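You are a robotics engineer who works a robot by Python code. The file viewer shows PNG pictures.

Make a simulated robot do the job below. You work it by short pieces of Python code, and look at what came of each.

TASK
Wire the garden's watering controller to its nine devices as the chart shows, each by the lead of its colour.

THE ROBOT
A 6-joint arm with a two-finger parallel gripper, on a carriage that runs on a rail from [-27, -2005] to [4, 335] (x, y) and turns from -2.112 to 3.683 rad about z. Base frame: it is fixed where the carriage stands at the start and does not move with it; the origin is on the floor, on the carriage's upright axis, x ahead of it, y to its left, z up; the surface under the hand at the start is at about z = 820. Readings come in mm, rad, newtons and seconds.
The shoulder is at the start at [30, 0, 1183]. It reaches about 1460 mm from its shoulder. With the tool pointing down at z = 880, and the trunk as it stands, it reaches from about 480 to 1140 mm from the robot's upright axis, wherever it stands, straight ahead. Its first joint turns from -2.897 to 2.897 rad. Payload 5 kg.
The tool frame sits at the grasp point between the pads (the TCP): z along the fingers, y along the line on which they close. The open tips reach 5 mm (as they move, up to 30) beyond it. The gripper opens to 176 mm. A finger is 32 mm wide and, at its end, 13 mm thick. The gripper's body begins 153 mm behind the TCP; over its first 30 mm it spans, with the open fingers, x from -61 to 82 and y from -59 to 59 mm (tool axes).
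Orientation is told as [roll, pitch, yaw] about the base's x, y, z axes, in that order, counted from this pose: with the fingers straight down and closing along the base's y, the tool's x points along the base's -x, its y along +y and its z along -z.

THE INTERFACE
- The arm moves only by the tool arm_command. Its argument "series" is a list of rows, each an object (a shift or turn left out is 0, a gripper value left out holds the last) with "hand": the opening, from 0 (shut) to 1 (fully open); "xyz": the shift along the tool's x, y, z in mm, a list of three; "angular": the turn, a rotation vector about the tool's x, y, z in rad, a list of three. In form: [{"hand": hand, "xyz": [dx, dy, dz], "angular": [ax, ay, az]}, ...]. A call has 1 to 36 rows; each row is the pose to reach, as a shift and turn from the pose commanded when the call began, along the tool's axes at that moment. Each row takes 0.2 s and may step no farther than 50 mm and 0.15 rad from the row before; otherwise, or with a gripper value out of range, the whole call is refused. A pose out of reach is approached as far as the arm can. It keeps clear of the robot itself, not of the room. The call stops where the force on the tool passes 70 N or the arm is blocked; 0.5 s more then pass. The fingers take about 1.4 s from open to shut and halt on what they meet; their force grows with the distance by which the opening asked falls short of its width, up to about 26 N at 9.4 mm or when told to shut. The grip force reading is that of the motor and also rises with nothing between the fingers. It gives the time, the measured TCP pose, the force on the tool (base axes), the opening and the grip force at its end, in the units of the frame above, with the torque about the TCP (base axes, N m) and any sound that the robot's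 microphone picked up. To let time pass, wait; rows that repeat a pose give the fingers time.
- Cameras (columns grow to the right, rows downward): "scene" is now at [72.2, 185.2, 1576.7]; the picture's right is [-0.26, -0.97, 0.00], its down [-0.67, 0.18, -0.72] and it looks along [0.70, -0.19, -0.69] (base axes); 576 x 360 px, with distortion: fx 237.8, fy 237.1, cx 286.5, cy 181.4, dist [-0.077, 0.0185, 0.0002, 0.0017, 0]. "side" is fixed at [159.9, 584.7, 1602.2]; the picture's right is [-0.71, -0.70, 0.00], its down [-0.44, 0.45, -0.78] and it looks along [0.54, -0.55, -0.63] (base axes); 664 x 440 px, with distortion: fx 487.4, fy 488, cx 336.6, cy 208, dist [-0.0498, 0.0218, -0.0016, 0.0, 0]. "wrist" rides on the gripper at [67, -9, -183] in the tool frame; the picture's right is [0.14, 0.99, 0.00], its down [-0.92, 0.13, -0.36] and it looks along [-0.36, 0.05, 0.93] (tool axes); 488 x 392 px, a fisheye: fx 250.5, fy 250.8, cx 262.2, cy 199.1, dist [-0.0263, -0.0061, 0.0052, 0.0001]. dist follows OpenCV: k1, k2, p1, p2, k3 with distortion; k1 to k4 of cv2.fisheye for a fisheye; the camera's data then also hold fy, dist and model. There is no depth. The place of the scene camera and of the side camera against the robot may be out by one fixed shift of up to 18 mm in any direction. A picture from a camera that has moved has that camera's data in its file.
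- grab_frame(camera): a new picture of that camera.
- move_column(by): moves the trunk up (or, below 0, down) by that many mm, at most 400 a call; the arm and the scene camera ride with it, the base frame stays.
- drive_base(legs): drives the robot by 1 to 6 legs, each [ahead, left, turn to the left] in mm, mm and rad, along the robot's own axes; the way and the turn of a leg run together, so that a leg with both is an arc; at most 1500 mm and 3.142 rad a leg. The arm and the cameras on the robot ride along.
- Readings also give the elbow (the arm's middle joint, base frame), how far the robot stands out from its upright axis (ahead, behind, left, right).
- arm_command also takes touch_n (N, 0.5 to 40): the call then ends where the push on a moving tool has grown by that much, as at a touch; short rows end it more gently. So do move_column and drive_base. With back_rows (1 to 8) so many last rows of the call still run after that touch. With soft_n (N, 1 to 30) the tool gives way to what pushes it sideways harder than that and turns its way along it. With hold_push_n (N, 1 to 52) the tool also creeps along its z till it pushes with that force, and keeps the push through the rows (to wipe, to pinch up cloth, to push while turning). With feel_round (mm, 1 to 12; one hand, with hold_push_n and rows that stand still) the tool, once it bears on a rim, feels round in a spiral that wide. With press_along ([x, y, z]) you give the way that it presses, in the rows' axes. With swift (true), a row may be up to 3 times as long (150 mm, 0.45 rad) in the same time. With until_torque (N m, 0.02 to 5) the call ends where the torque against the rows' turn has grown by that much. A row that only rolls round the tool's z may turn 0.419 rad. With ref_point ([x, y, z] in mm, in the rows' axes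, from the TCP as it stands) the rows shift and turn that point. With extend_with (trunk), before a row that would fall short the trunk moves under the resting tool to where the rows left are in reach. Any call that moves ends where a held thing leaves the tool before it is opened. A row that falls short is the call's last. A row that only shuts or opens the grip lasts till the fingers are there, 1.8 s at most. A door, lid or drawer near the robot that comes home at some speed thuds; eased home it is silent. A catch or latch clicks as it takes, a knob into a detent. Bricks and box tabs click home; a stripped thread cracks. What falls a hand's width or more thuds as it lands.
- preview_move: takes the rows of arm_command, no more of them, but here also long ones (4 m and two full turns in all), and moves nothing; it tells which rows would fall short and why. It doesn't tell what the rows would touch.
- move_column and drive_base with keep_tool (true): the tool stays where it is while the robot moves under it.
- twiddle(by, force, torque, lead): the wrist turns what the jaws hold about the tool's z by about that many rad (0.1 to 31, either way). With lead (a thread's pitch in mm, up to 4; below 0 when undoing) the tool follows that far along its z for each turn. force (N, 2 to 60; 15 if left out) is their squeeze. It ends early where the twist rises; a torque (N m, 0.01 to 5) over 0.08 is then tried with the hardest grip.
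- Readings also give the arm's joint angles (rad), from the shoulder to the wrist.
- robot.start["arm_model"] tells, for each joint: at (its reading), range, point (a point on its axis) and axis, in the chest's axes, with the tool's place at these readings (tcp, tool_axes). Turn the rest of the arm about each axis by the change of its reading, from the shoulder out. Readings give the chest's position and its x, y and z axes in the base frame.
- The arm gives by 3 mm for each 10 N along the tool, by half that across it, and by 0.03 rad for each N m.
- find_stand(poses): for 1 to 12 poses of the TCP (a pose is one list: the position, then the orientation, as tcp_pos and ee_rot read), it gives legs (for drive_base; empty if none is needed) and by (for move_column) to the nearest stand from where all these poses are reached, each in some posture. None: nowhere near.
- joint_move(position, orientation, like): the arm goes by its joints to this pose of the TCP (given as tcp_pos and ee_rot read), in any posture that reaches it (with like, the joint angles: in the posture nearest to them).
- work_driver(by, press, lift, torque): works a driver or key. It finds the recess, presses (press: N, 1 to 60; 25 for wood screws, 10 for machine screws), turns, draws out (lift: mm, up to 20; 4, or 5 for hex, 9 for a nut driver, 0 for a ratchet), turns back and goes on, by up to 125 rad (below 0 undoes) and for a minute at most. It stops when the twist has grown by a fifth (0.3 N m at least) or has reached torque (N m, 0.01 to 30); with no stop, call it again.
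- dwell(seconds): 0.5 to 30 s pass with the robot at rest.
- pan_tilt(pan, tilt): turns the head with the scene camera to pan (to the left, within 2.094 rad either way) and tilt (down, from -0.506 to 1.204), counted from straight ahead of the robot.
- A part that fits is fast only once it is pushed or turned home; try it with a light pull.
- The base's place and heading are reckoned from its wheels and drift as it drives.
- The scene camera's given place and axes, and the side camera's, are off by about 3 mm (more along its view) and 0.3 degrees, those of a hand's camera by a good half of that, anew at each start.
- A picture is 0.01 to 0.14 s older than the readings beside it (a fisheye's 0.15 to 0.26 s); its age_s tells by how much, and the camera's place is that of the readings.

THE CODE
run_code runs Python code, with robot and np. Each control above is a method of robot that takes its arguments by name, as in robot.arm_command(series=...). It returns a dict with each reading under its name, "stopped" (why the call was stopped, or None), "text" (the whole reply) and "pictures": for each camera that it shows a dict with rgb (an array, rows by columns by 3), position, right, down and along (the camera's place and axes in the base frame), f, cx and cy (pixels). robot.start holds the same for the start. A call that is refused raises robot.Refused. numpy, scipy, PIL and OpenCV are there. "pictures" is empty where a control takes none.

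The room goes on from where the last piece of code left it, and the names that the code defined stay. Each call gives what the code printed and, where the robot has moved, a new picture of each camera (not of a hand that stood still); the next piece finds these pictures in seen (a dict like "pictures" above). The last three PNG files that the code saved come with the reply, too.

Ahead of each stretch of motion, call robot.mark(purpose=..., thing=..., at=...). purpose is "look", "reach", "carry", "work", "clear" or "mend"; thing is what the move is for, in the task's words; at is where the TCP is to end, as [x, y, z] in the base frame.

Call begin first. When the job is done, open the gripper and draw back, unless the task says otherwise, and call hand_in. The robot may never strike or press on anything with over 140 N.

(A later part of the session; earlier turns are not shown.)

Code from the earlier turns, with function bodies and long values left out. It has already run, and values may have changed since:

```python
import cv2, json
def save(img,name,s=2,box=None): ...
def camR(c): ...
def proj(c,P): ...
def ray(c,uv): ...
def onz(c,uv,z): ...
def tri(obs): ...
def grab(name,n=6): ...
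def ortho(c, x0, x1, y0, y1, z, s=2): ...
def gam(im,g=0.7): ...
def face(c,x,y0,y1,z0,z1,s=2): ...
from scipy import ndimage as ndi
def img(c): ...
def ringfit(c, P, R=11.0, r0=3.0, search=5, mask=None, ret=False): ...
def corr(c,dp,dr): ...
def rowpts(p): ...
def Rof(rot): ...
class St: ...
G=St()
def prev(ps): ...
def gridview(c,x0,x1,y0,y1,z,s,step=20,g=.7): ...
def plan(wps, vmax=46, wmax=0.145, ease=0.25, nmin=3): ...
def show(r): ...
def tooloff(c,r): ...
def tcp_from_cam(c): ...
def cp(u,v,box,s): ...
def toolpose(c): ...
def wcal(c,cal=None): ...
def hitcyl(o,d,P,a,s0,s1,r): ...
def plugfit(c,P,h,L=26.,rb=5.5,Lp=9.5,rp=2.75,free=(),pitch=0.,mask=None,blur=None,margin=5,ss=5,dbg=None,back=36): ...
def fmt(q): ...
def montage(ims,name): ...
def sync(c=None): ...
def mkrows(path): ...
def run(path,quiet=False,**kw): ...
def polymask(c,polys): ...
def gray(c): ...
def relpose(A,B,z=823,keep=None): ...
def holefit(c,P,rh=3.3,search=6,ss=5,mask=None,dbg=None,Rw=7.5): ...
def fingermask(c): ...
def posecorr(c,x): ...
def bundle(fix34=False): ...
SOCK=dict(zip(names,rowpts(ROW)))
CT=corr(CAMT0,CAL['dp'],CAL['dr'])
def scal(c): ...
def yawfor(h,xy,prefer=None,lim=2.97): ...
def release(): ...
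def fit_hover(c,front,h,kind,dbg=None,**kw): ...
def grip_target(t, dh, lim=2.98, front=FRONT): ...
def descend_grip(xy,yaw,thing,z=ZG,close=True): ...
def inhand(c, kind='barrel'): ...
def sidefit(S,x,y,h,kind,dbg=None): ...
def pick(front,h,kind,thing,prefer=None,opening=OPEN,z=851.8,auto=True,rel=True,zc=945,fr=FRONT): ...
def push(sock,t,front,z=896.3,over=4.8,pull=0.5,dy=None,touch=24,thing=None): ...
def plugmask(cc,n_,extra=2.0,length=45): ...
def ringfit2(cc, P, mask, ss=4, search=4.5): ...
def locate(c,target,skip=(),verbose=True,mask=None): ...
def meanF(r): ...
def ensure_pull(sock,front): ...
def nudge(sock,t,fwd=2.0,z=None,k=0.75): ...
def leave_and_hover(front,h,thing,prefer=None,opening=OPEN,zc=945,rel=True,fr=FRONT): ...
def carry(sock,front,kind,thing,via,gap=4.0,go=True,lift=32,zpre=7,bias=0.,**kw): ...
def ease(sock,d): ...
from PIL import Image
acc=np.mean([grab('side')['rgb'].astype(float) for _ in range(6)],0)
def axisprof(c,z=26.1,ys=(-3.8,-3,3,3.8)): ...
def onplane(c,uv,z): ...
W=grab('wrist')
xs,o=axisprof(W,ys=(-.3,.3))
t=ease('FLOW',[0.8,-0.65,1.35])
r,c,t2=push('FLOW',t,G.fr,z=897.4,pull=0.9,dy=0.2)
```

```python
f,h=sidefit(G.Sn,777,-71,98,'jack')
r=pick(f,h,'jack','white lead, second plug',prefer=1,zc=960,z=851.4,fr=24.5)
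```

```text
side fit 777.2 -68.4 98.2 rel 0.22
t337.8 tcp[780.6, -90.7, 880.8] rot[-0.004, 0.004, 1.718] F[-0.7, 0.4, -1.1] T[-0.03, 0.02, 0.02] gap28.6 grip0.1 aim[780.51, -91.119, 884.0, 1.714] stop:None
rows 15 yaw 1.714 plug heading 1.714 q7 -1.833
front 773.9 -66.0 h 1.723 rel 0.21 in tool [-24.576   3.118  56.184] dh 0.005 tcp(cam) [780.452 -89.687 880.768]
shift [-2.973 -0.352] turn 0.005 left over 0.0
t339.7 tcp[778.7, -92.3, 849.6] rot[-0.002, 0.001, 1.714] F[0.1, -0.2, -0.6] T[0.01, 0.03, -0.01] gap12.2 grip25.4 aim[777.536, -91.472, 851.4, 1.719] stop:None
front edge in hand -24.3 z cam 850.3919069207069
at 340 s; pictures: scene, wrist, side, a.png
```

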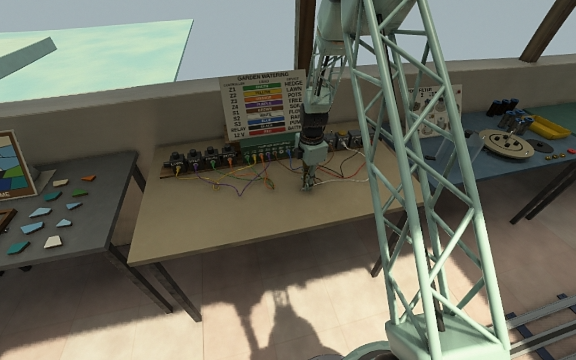

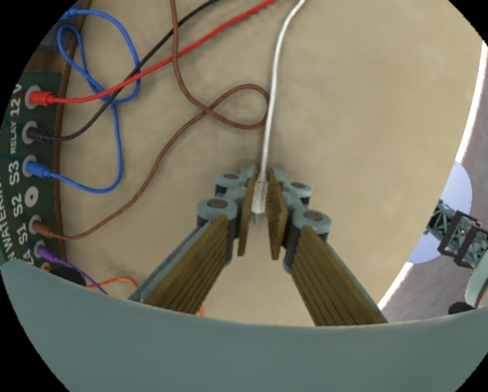

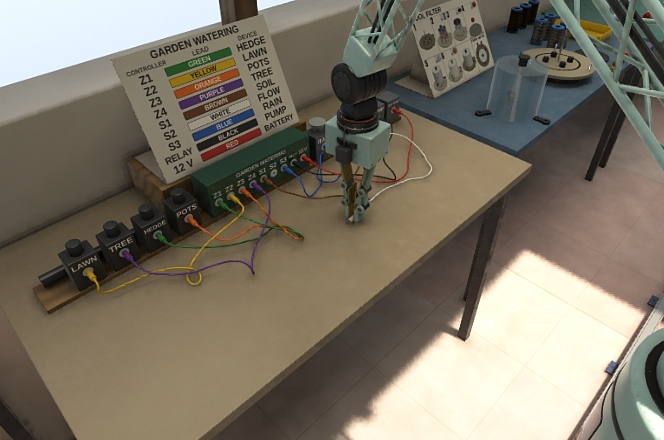

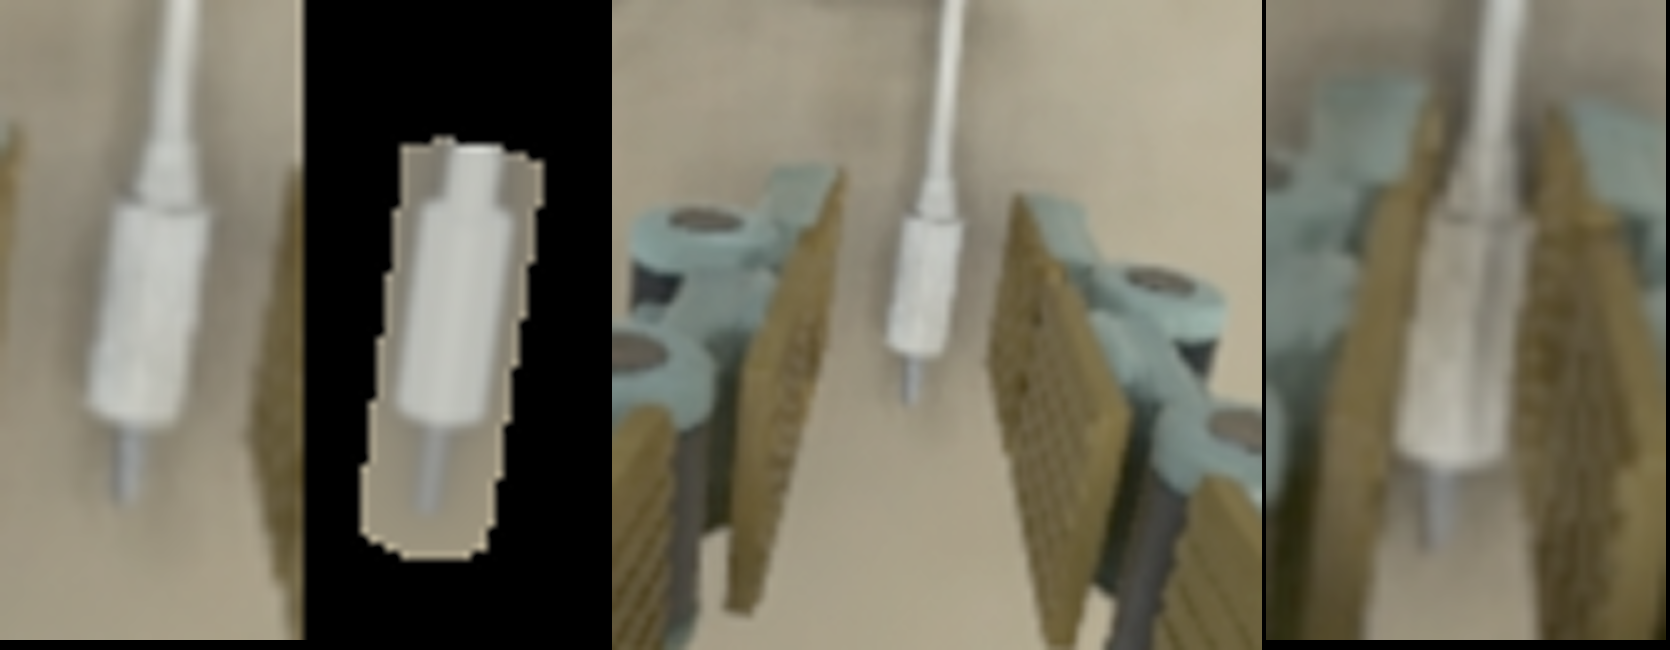

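```python
def prof(c,y,z,xs):
    I=img(c); uv=proj(CT,np.c_[xs,np.full(len(xs),y),np.full(len(xs),z)])
    return np.stack([ndi.map_coordinates(I[...,k],[uv[:,1],uv[:,0]],order=3) for k in range(3)],1)
import matplotlib; matplotlib.use('Agg')
```

```text
Traceback (most recent call last):
  File "code97", line 4, in <module>
    import matplotlib; matplotlib.use('Agg')
    ^^^^^^^^^^^^^^^^^
ModuleNotFoundError: No module named 'matplotlib'
at 340 s; pictures: none, as the robot has not moved
```

```python
def prof(c,y,z,xs):
    I=img(c); uv=proj(CT,np.c_[xs,np.full(len(xs),y),np.full(len(xs),z)])
    return np.stack([ndi.map_coordinates(I[...,k],[uv[:,1],uv[:,0]],order=3) for k in range(3)],1)
def rect(c,z=26):
    xs=np.arange(20,-46,-.1); ys=np.arange(-9,9,.1)
    X,Y=np.meshgrid(xs,ys,indexing='ij'); uv=proj(CT,np.c_[X.ravel(),Y.ravel(),np.full(X.size,z)])
    m=uv.reshape(X.shape+(2,)).astype(np.float32)
    o=cv2.remap(gam(c['rgb']),m[...,0],m[...,1],cv2.INTER_CUBIC)
    for x in range(-45,20,5): cv2.line(o,(0,int((20-x)*10)),(12,int((20-x)*10)),(0,255,255),1); cv2.putText(o,str(x),(14,int((20-x)*10)+4),0,.35,(0,255,255))
    return cv2.resize(o,None,fx=1.5,fy=1.5)
montage([rect(W),rect(G.Wg)],'a.png')
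xs=np.arange(-28,-44,-.1)
for c in (W,G.Wg):
    p=np.mean([prof(c,y,26,xs) for y in(-.5,0,.5)],0); d=p[:,2]-p[:,0]; g=ndi.gaussian_filter1d(d,4,order=1); g2=ndi.gaussian_filter1d(p.mean(1),4,order=1)
    print('front',inhand(c),'tip by colour',xs[np.argmin(g)],'by brightness',xs[np.argmax(g2)])
D=[]; sidefit(G.Sn,777,-68,98,'jack',dbg=D); montage(D,'b.png')
```

```text
front -20.799999999999976 tip by colour -34.30000000000009 by brightness -34.40000000000009
front -24.29999999999996 tip by colour -38.00000000000014 by brightness -38.60000000000015
side fit 777.1 -67.8 98.3 rel 0.23
at 340 s; pictures: a.png, b.png
```

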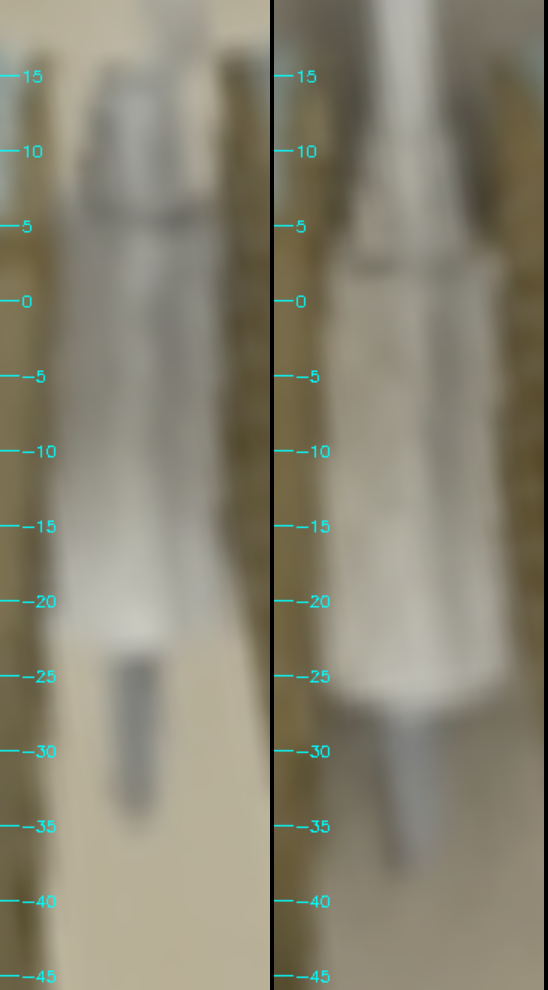

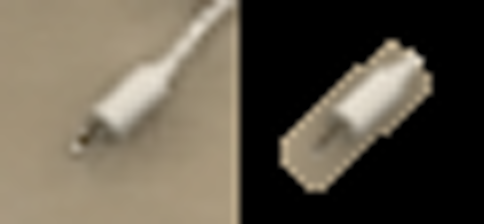

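```python
ZI=896.7
r=carry('S2',G.fr,'jack','white lead to S2',via=[(.38,(800,-66),985),(.74,(858,-42),990)],zpre=30)
```

```text
t343.8 tcp[965.5, -33.3, 894.8] rot[0.005, 0.0, -0.008] F[0.7, 0.1, -0.1] T[-0.01, 0.01, -0.01] gap12.2 grip25.5 aim[966.776, -31.523, 896.7, -0.009] stop:None
rows 19
S2 in tool [-44.703  -0.422  24.68 ] sd [0.119 0.157 0.18 ] | tcp [964.415 -31.293 894.816] rot [ 0.002  0.002 -0.005] | used ['Z1*', 'Z2*', 'Z3*', 'RELAY*', '12V*', 'RAIN*'] rms 0.04
front -24.1 err [-2.361  0.23  -1.884]
at 344 s; pictures: scene, wrist, side, a.png
```

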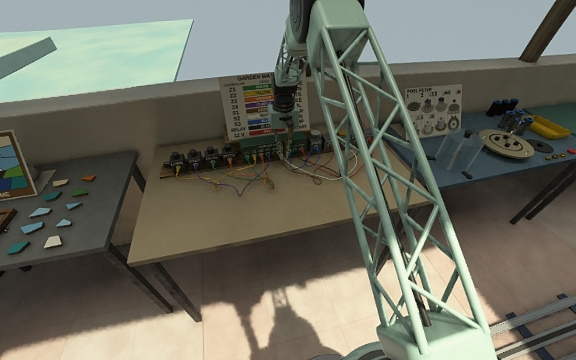

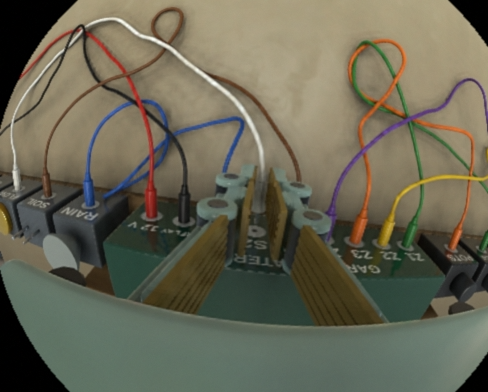

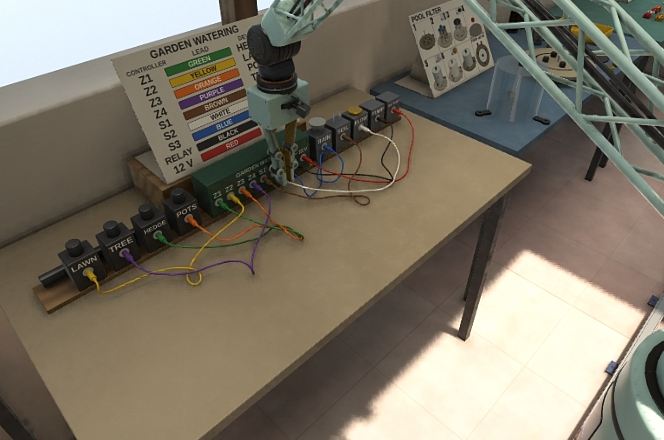

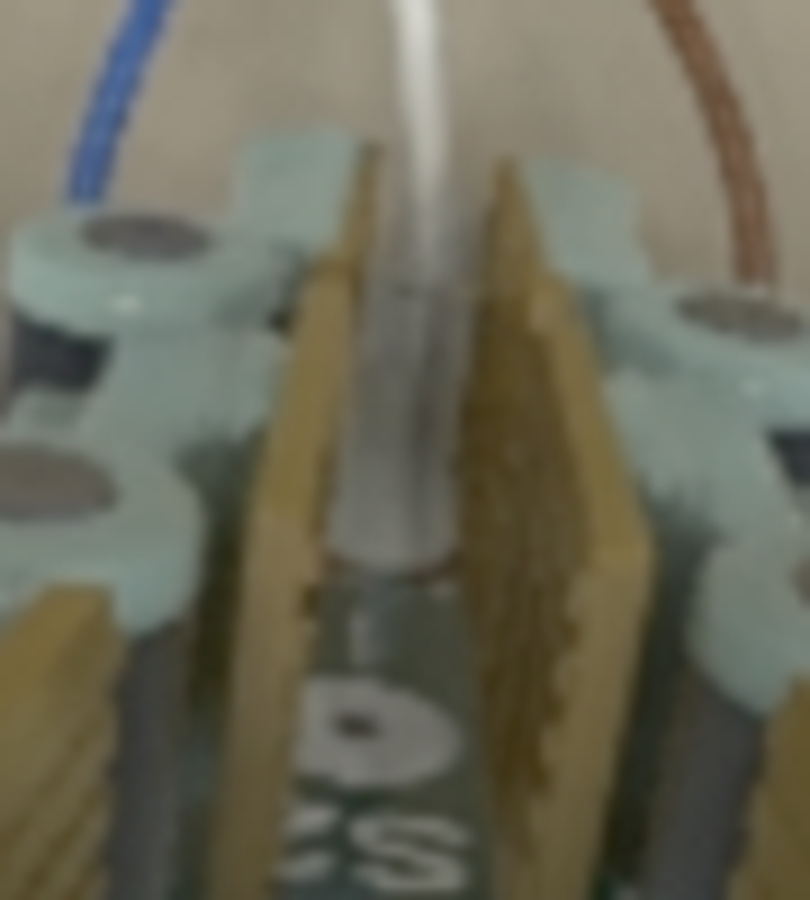

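```python
r,c,t2=push('S2',G.t,-24.2,z=897.1,pull=1.0,dy=-0.4)
print(meanF(r))
save(gam(c['rgb']),'a.png',9,(215,150,305,250))
```

```text
t346.9 tcp[984.0, -32.6, 895.9] rot[-0.002, -0.004, -0.009] F[2.2, -1.8, -1.7] T[-0.02, -0.03, -0.04] gap12.2 grip25.6 aim[983.572, -32.074, 897.1, -0.009] stop:None
   ['mean force: [2.7, -1.75, -2.12]', 'heard: snap']
S2 in tool [-23.936  -0.209  25.874] sd [0.109 0.16  0.181] | tcp [985.052 -31.451 895.851] rot [-0.002 -0.003 -0.008] | used ['Z1*', 'Z2*', 'Z3*', 'RELAY*', '12V*', 'RAIN*'] rms 0.072
front edge -24.2 hole plane -23.9
SEATED S2
[ 2.7  -1.75 -2.12]
at 347 s; pictures: scene, wrist, side, a.png
```

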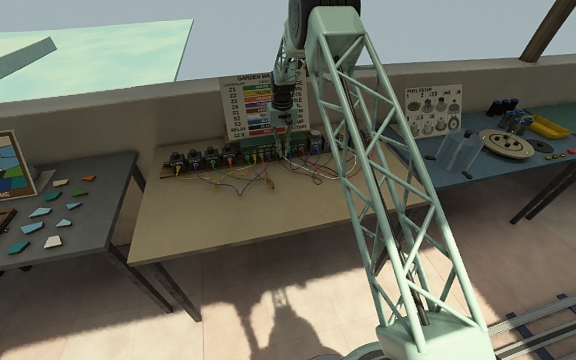

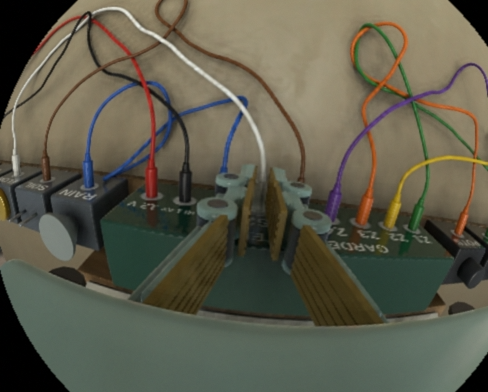

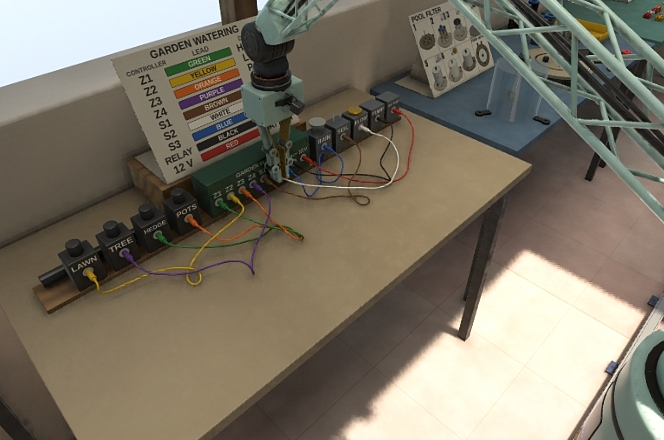

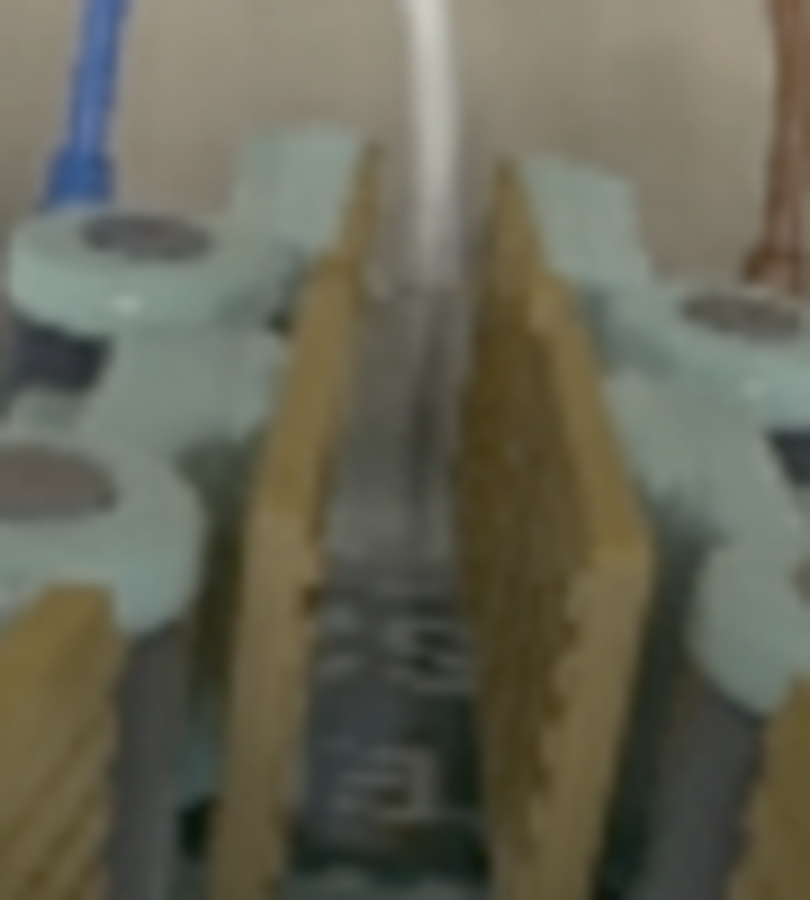

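```python
F=meanF(G.last); p=G.p+np.clip(F*.3,-2.5,2.5)*[1,1,0]; y0=G.yaw
robot.mark(purpose='clear',thing='the wired controller',at=[800,-32,1040])
rows=[[*p,y0,0],[*p,y0,0.125],[*(p+[-1,0,6]),y0,0.125],[*(p+[-4,0,19]),y0,0.125]]
keep=(G.p.copy(),G.hand); G.p=p+[-4,0,19]; G.hand=.125
rest=plan([[p[0]-40,p[1],965,y0,.14],[800,-32,1040,y0,.6]]); G.p,G.hand=keep
r=run(np.vstack([rows,rest]))
S=grab('side'); W=grab('wrist'); C=grab('scene')
save(gam(S['rgb']),'a.png',4,(50,80,440,320))
save(gam(W['rgb']),'b.png',3.2,(0,100,488,320))
```

```text
t349.8 tcp[800.6, -32.3, 1037.1] rot[0.0, -0.006, -0.009] F[-0.5, -0.4, 0.6] T[0.01, 0.03, 0.0] gap105.2 grip0.0 aim[800.0, -32.0, 1040.0, -0.009] stop:None
at 350 s; pictures: scene, wrist, side, a.png, b.png
```

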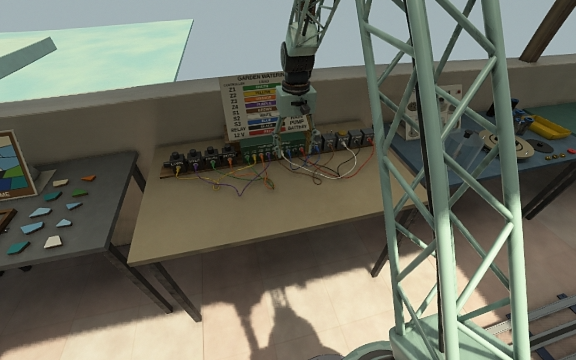

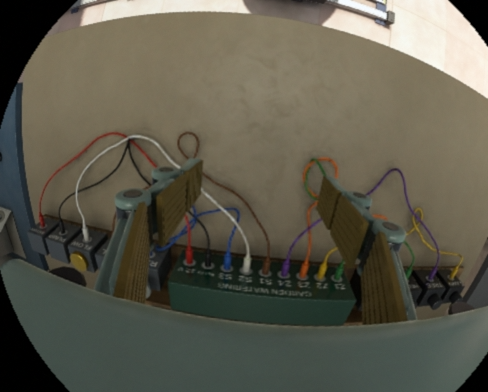

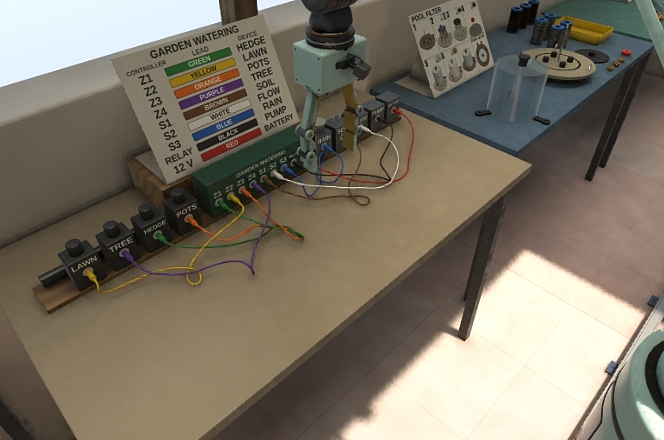

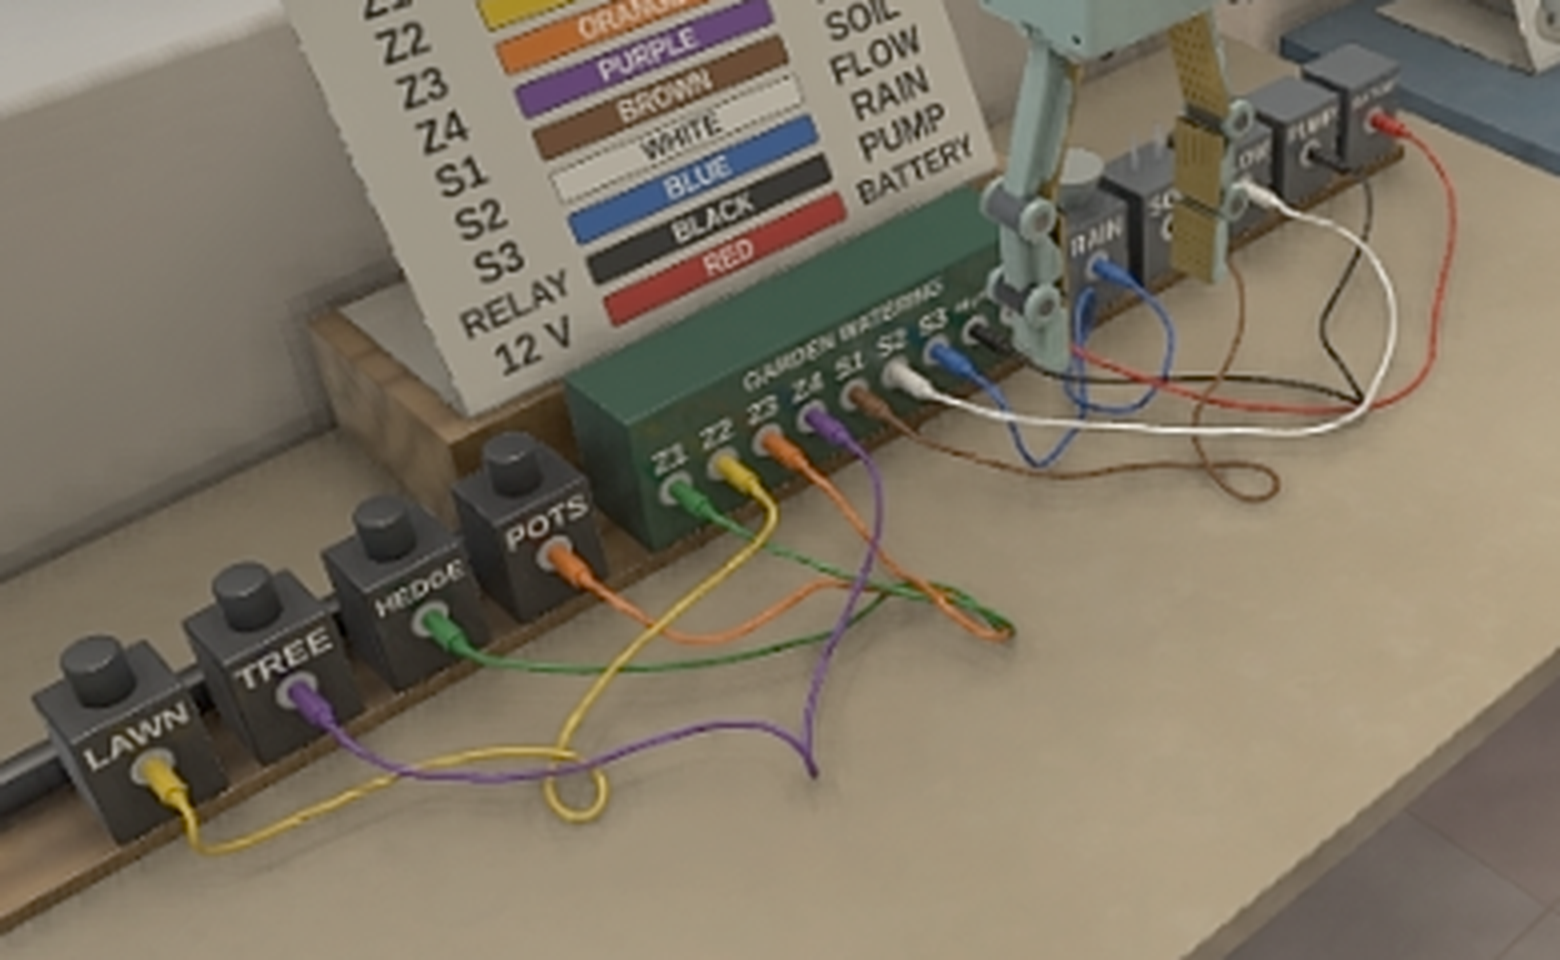

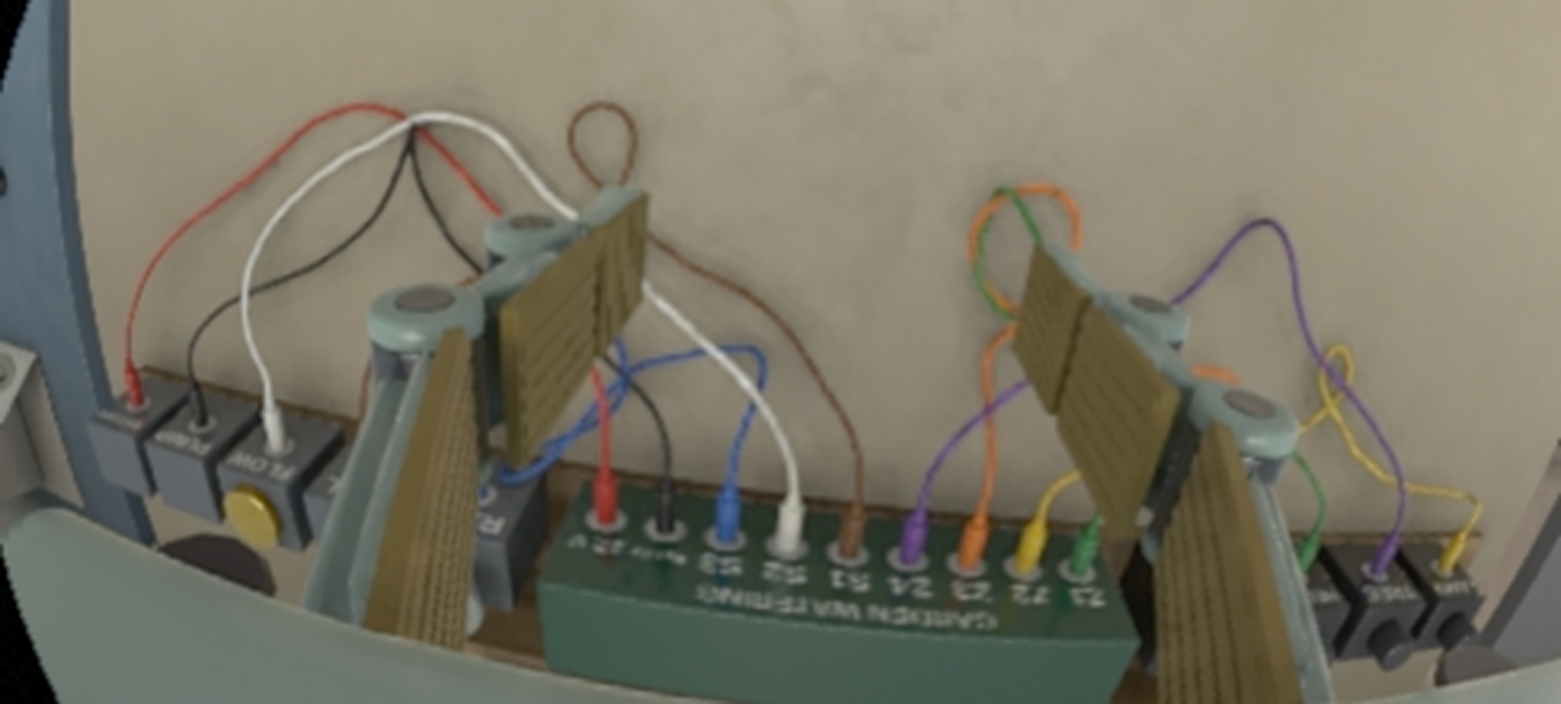

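```python
old=acc.astype(np.uint8); cs=scal(S); rowsI=[]
for im in (old,S['rgb']):
    T=[]
    for n in ['LAWN','TREE','HEDGE','POTS','Z1','Z2','Z3','Z4']:
        u,v=proj(cs,SOCK[n]+[-15,0,0])[0]; u=int(u);v=int(v)
        T.append(cv2.resize(gam(im[v-11:v+11,u-11:u+11]),None,fx=8.5,fy=8.5,interpolation=cv2.INTER_CUBIC))
    rowsI.append(np.hstack(T))
Image.fromarray(np.vstack(rowsI)).save('a.png')
save(gam(G.Wq['rgb']),'b.png',3.3,(0,130,488,270))
save(gam(W['rgb']),'c.png',7,(160,235,370,305))
```

```text
at 350 s; pictures: a.png, b.png, c.png
```

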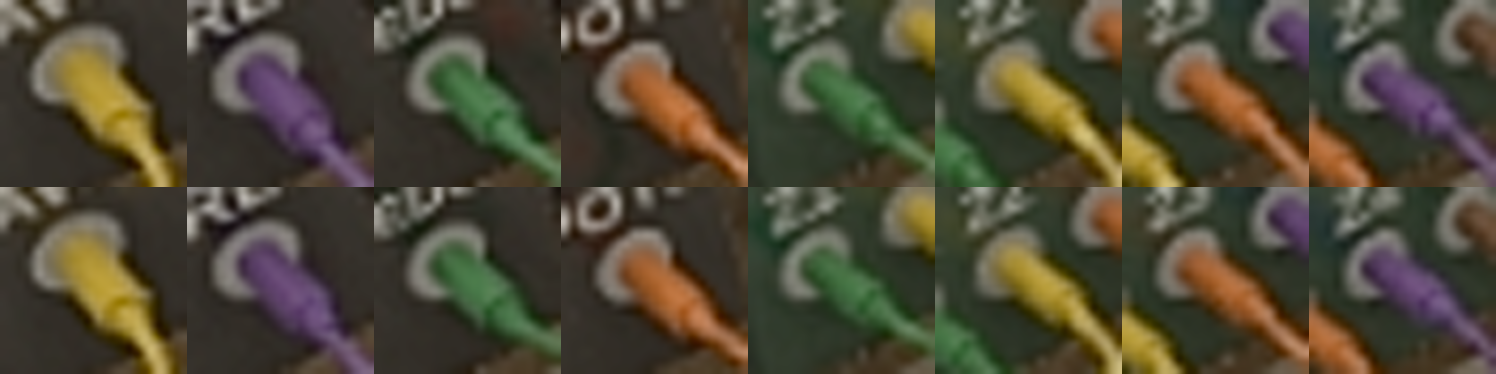

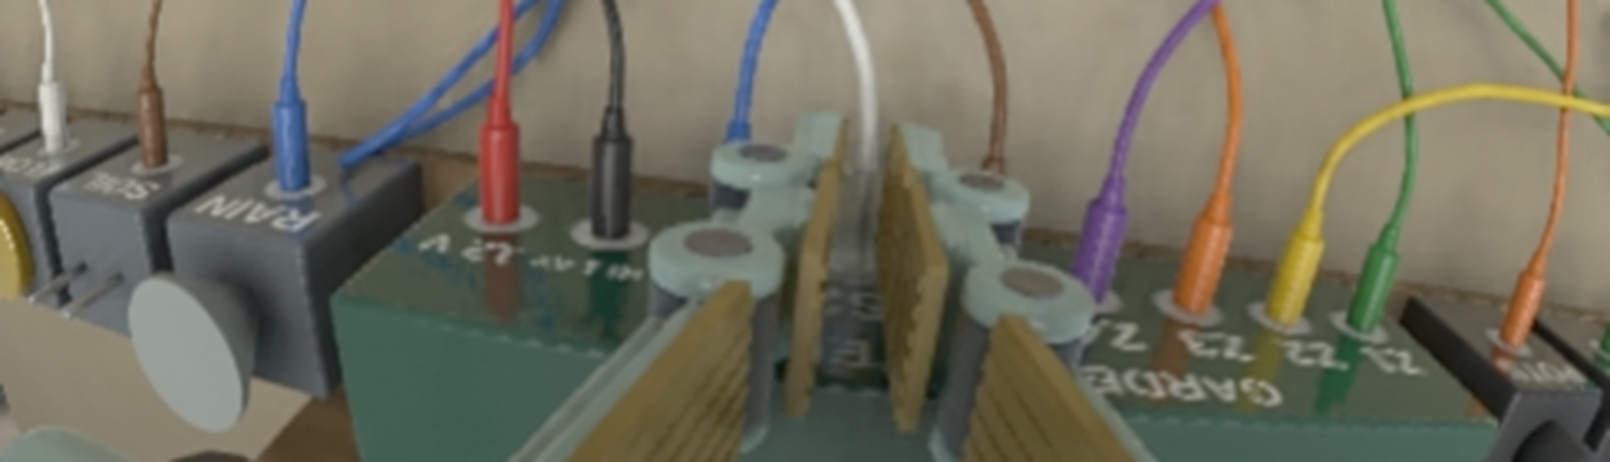

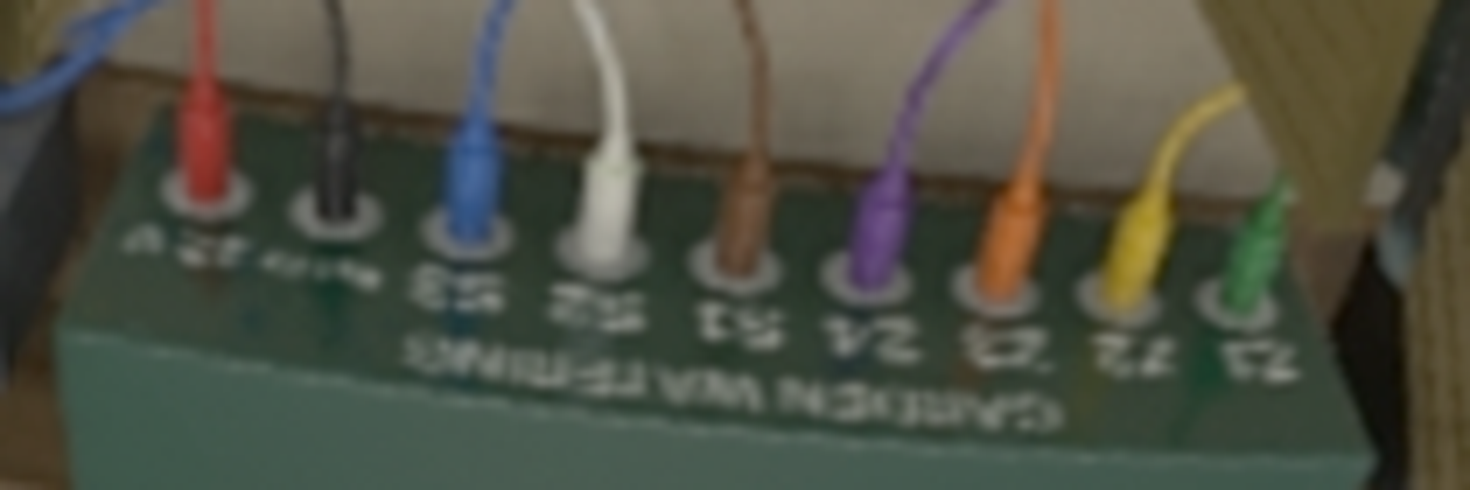

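Request:
hand_in()

```text
Handed in.
```

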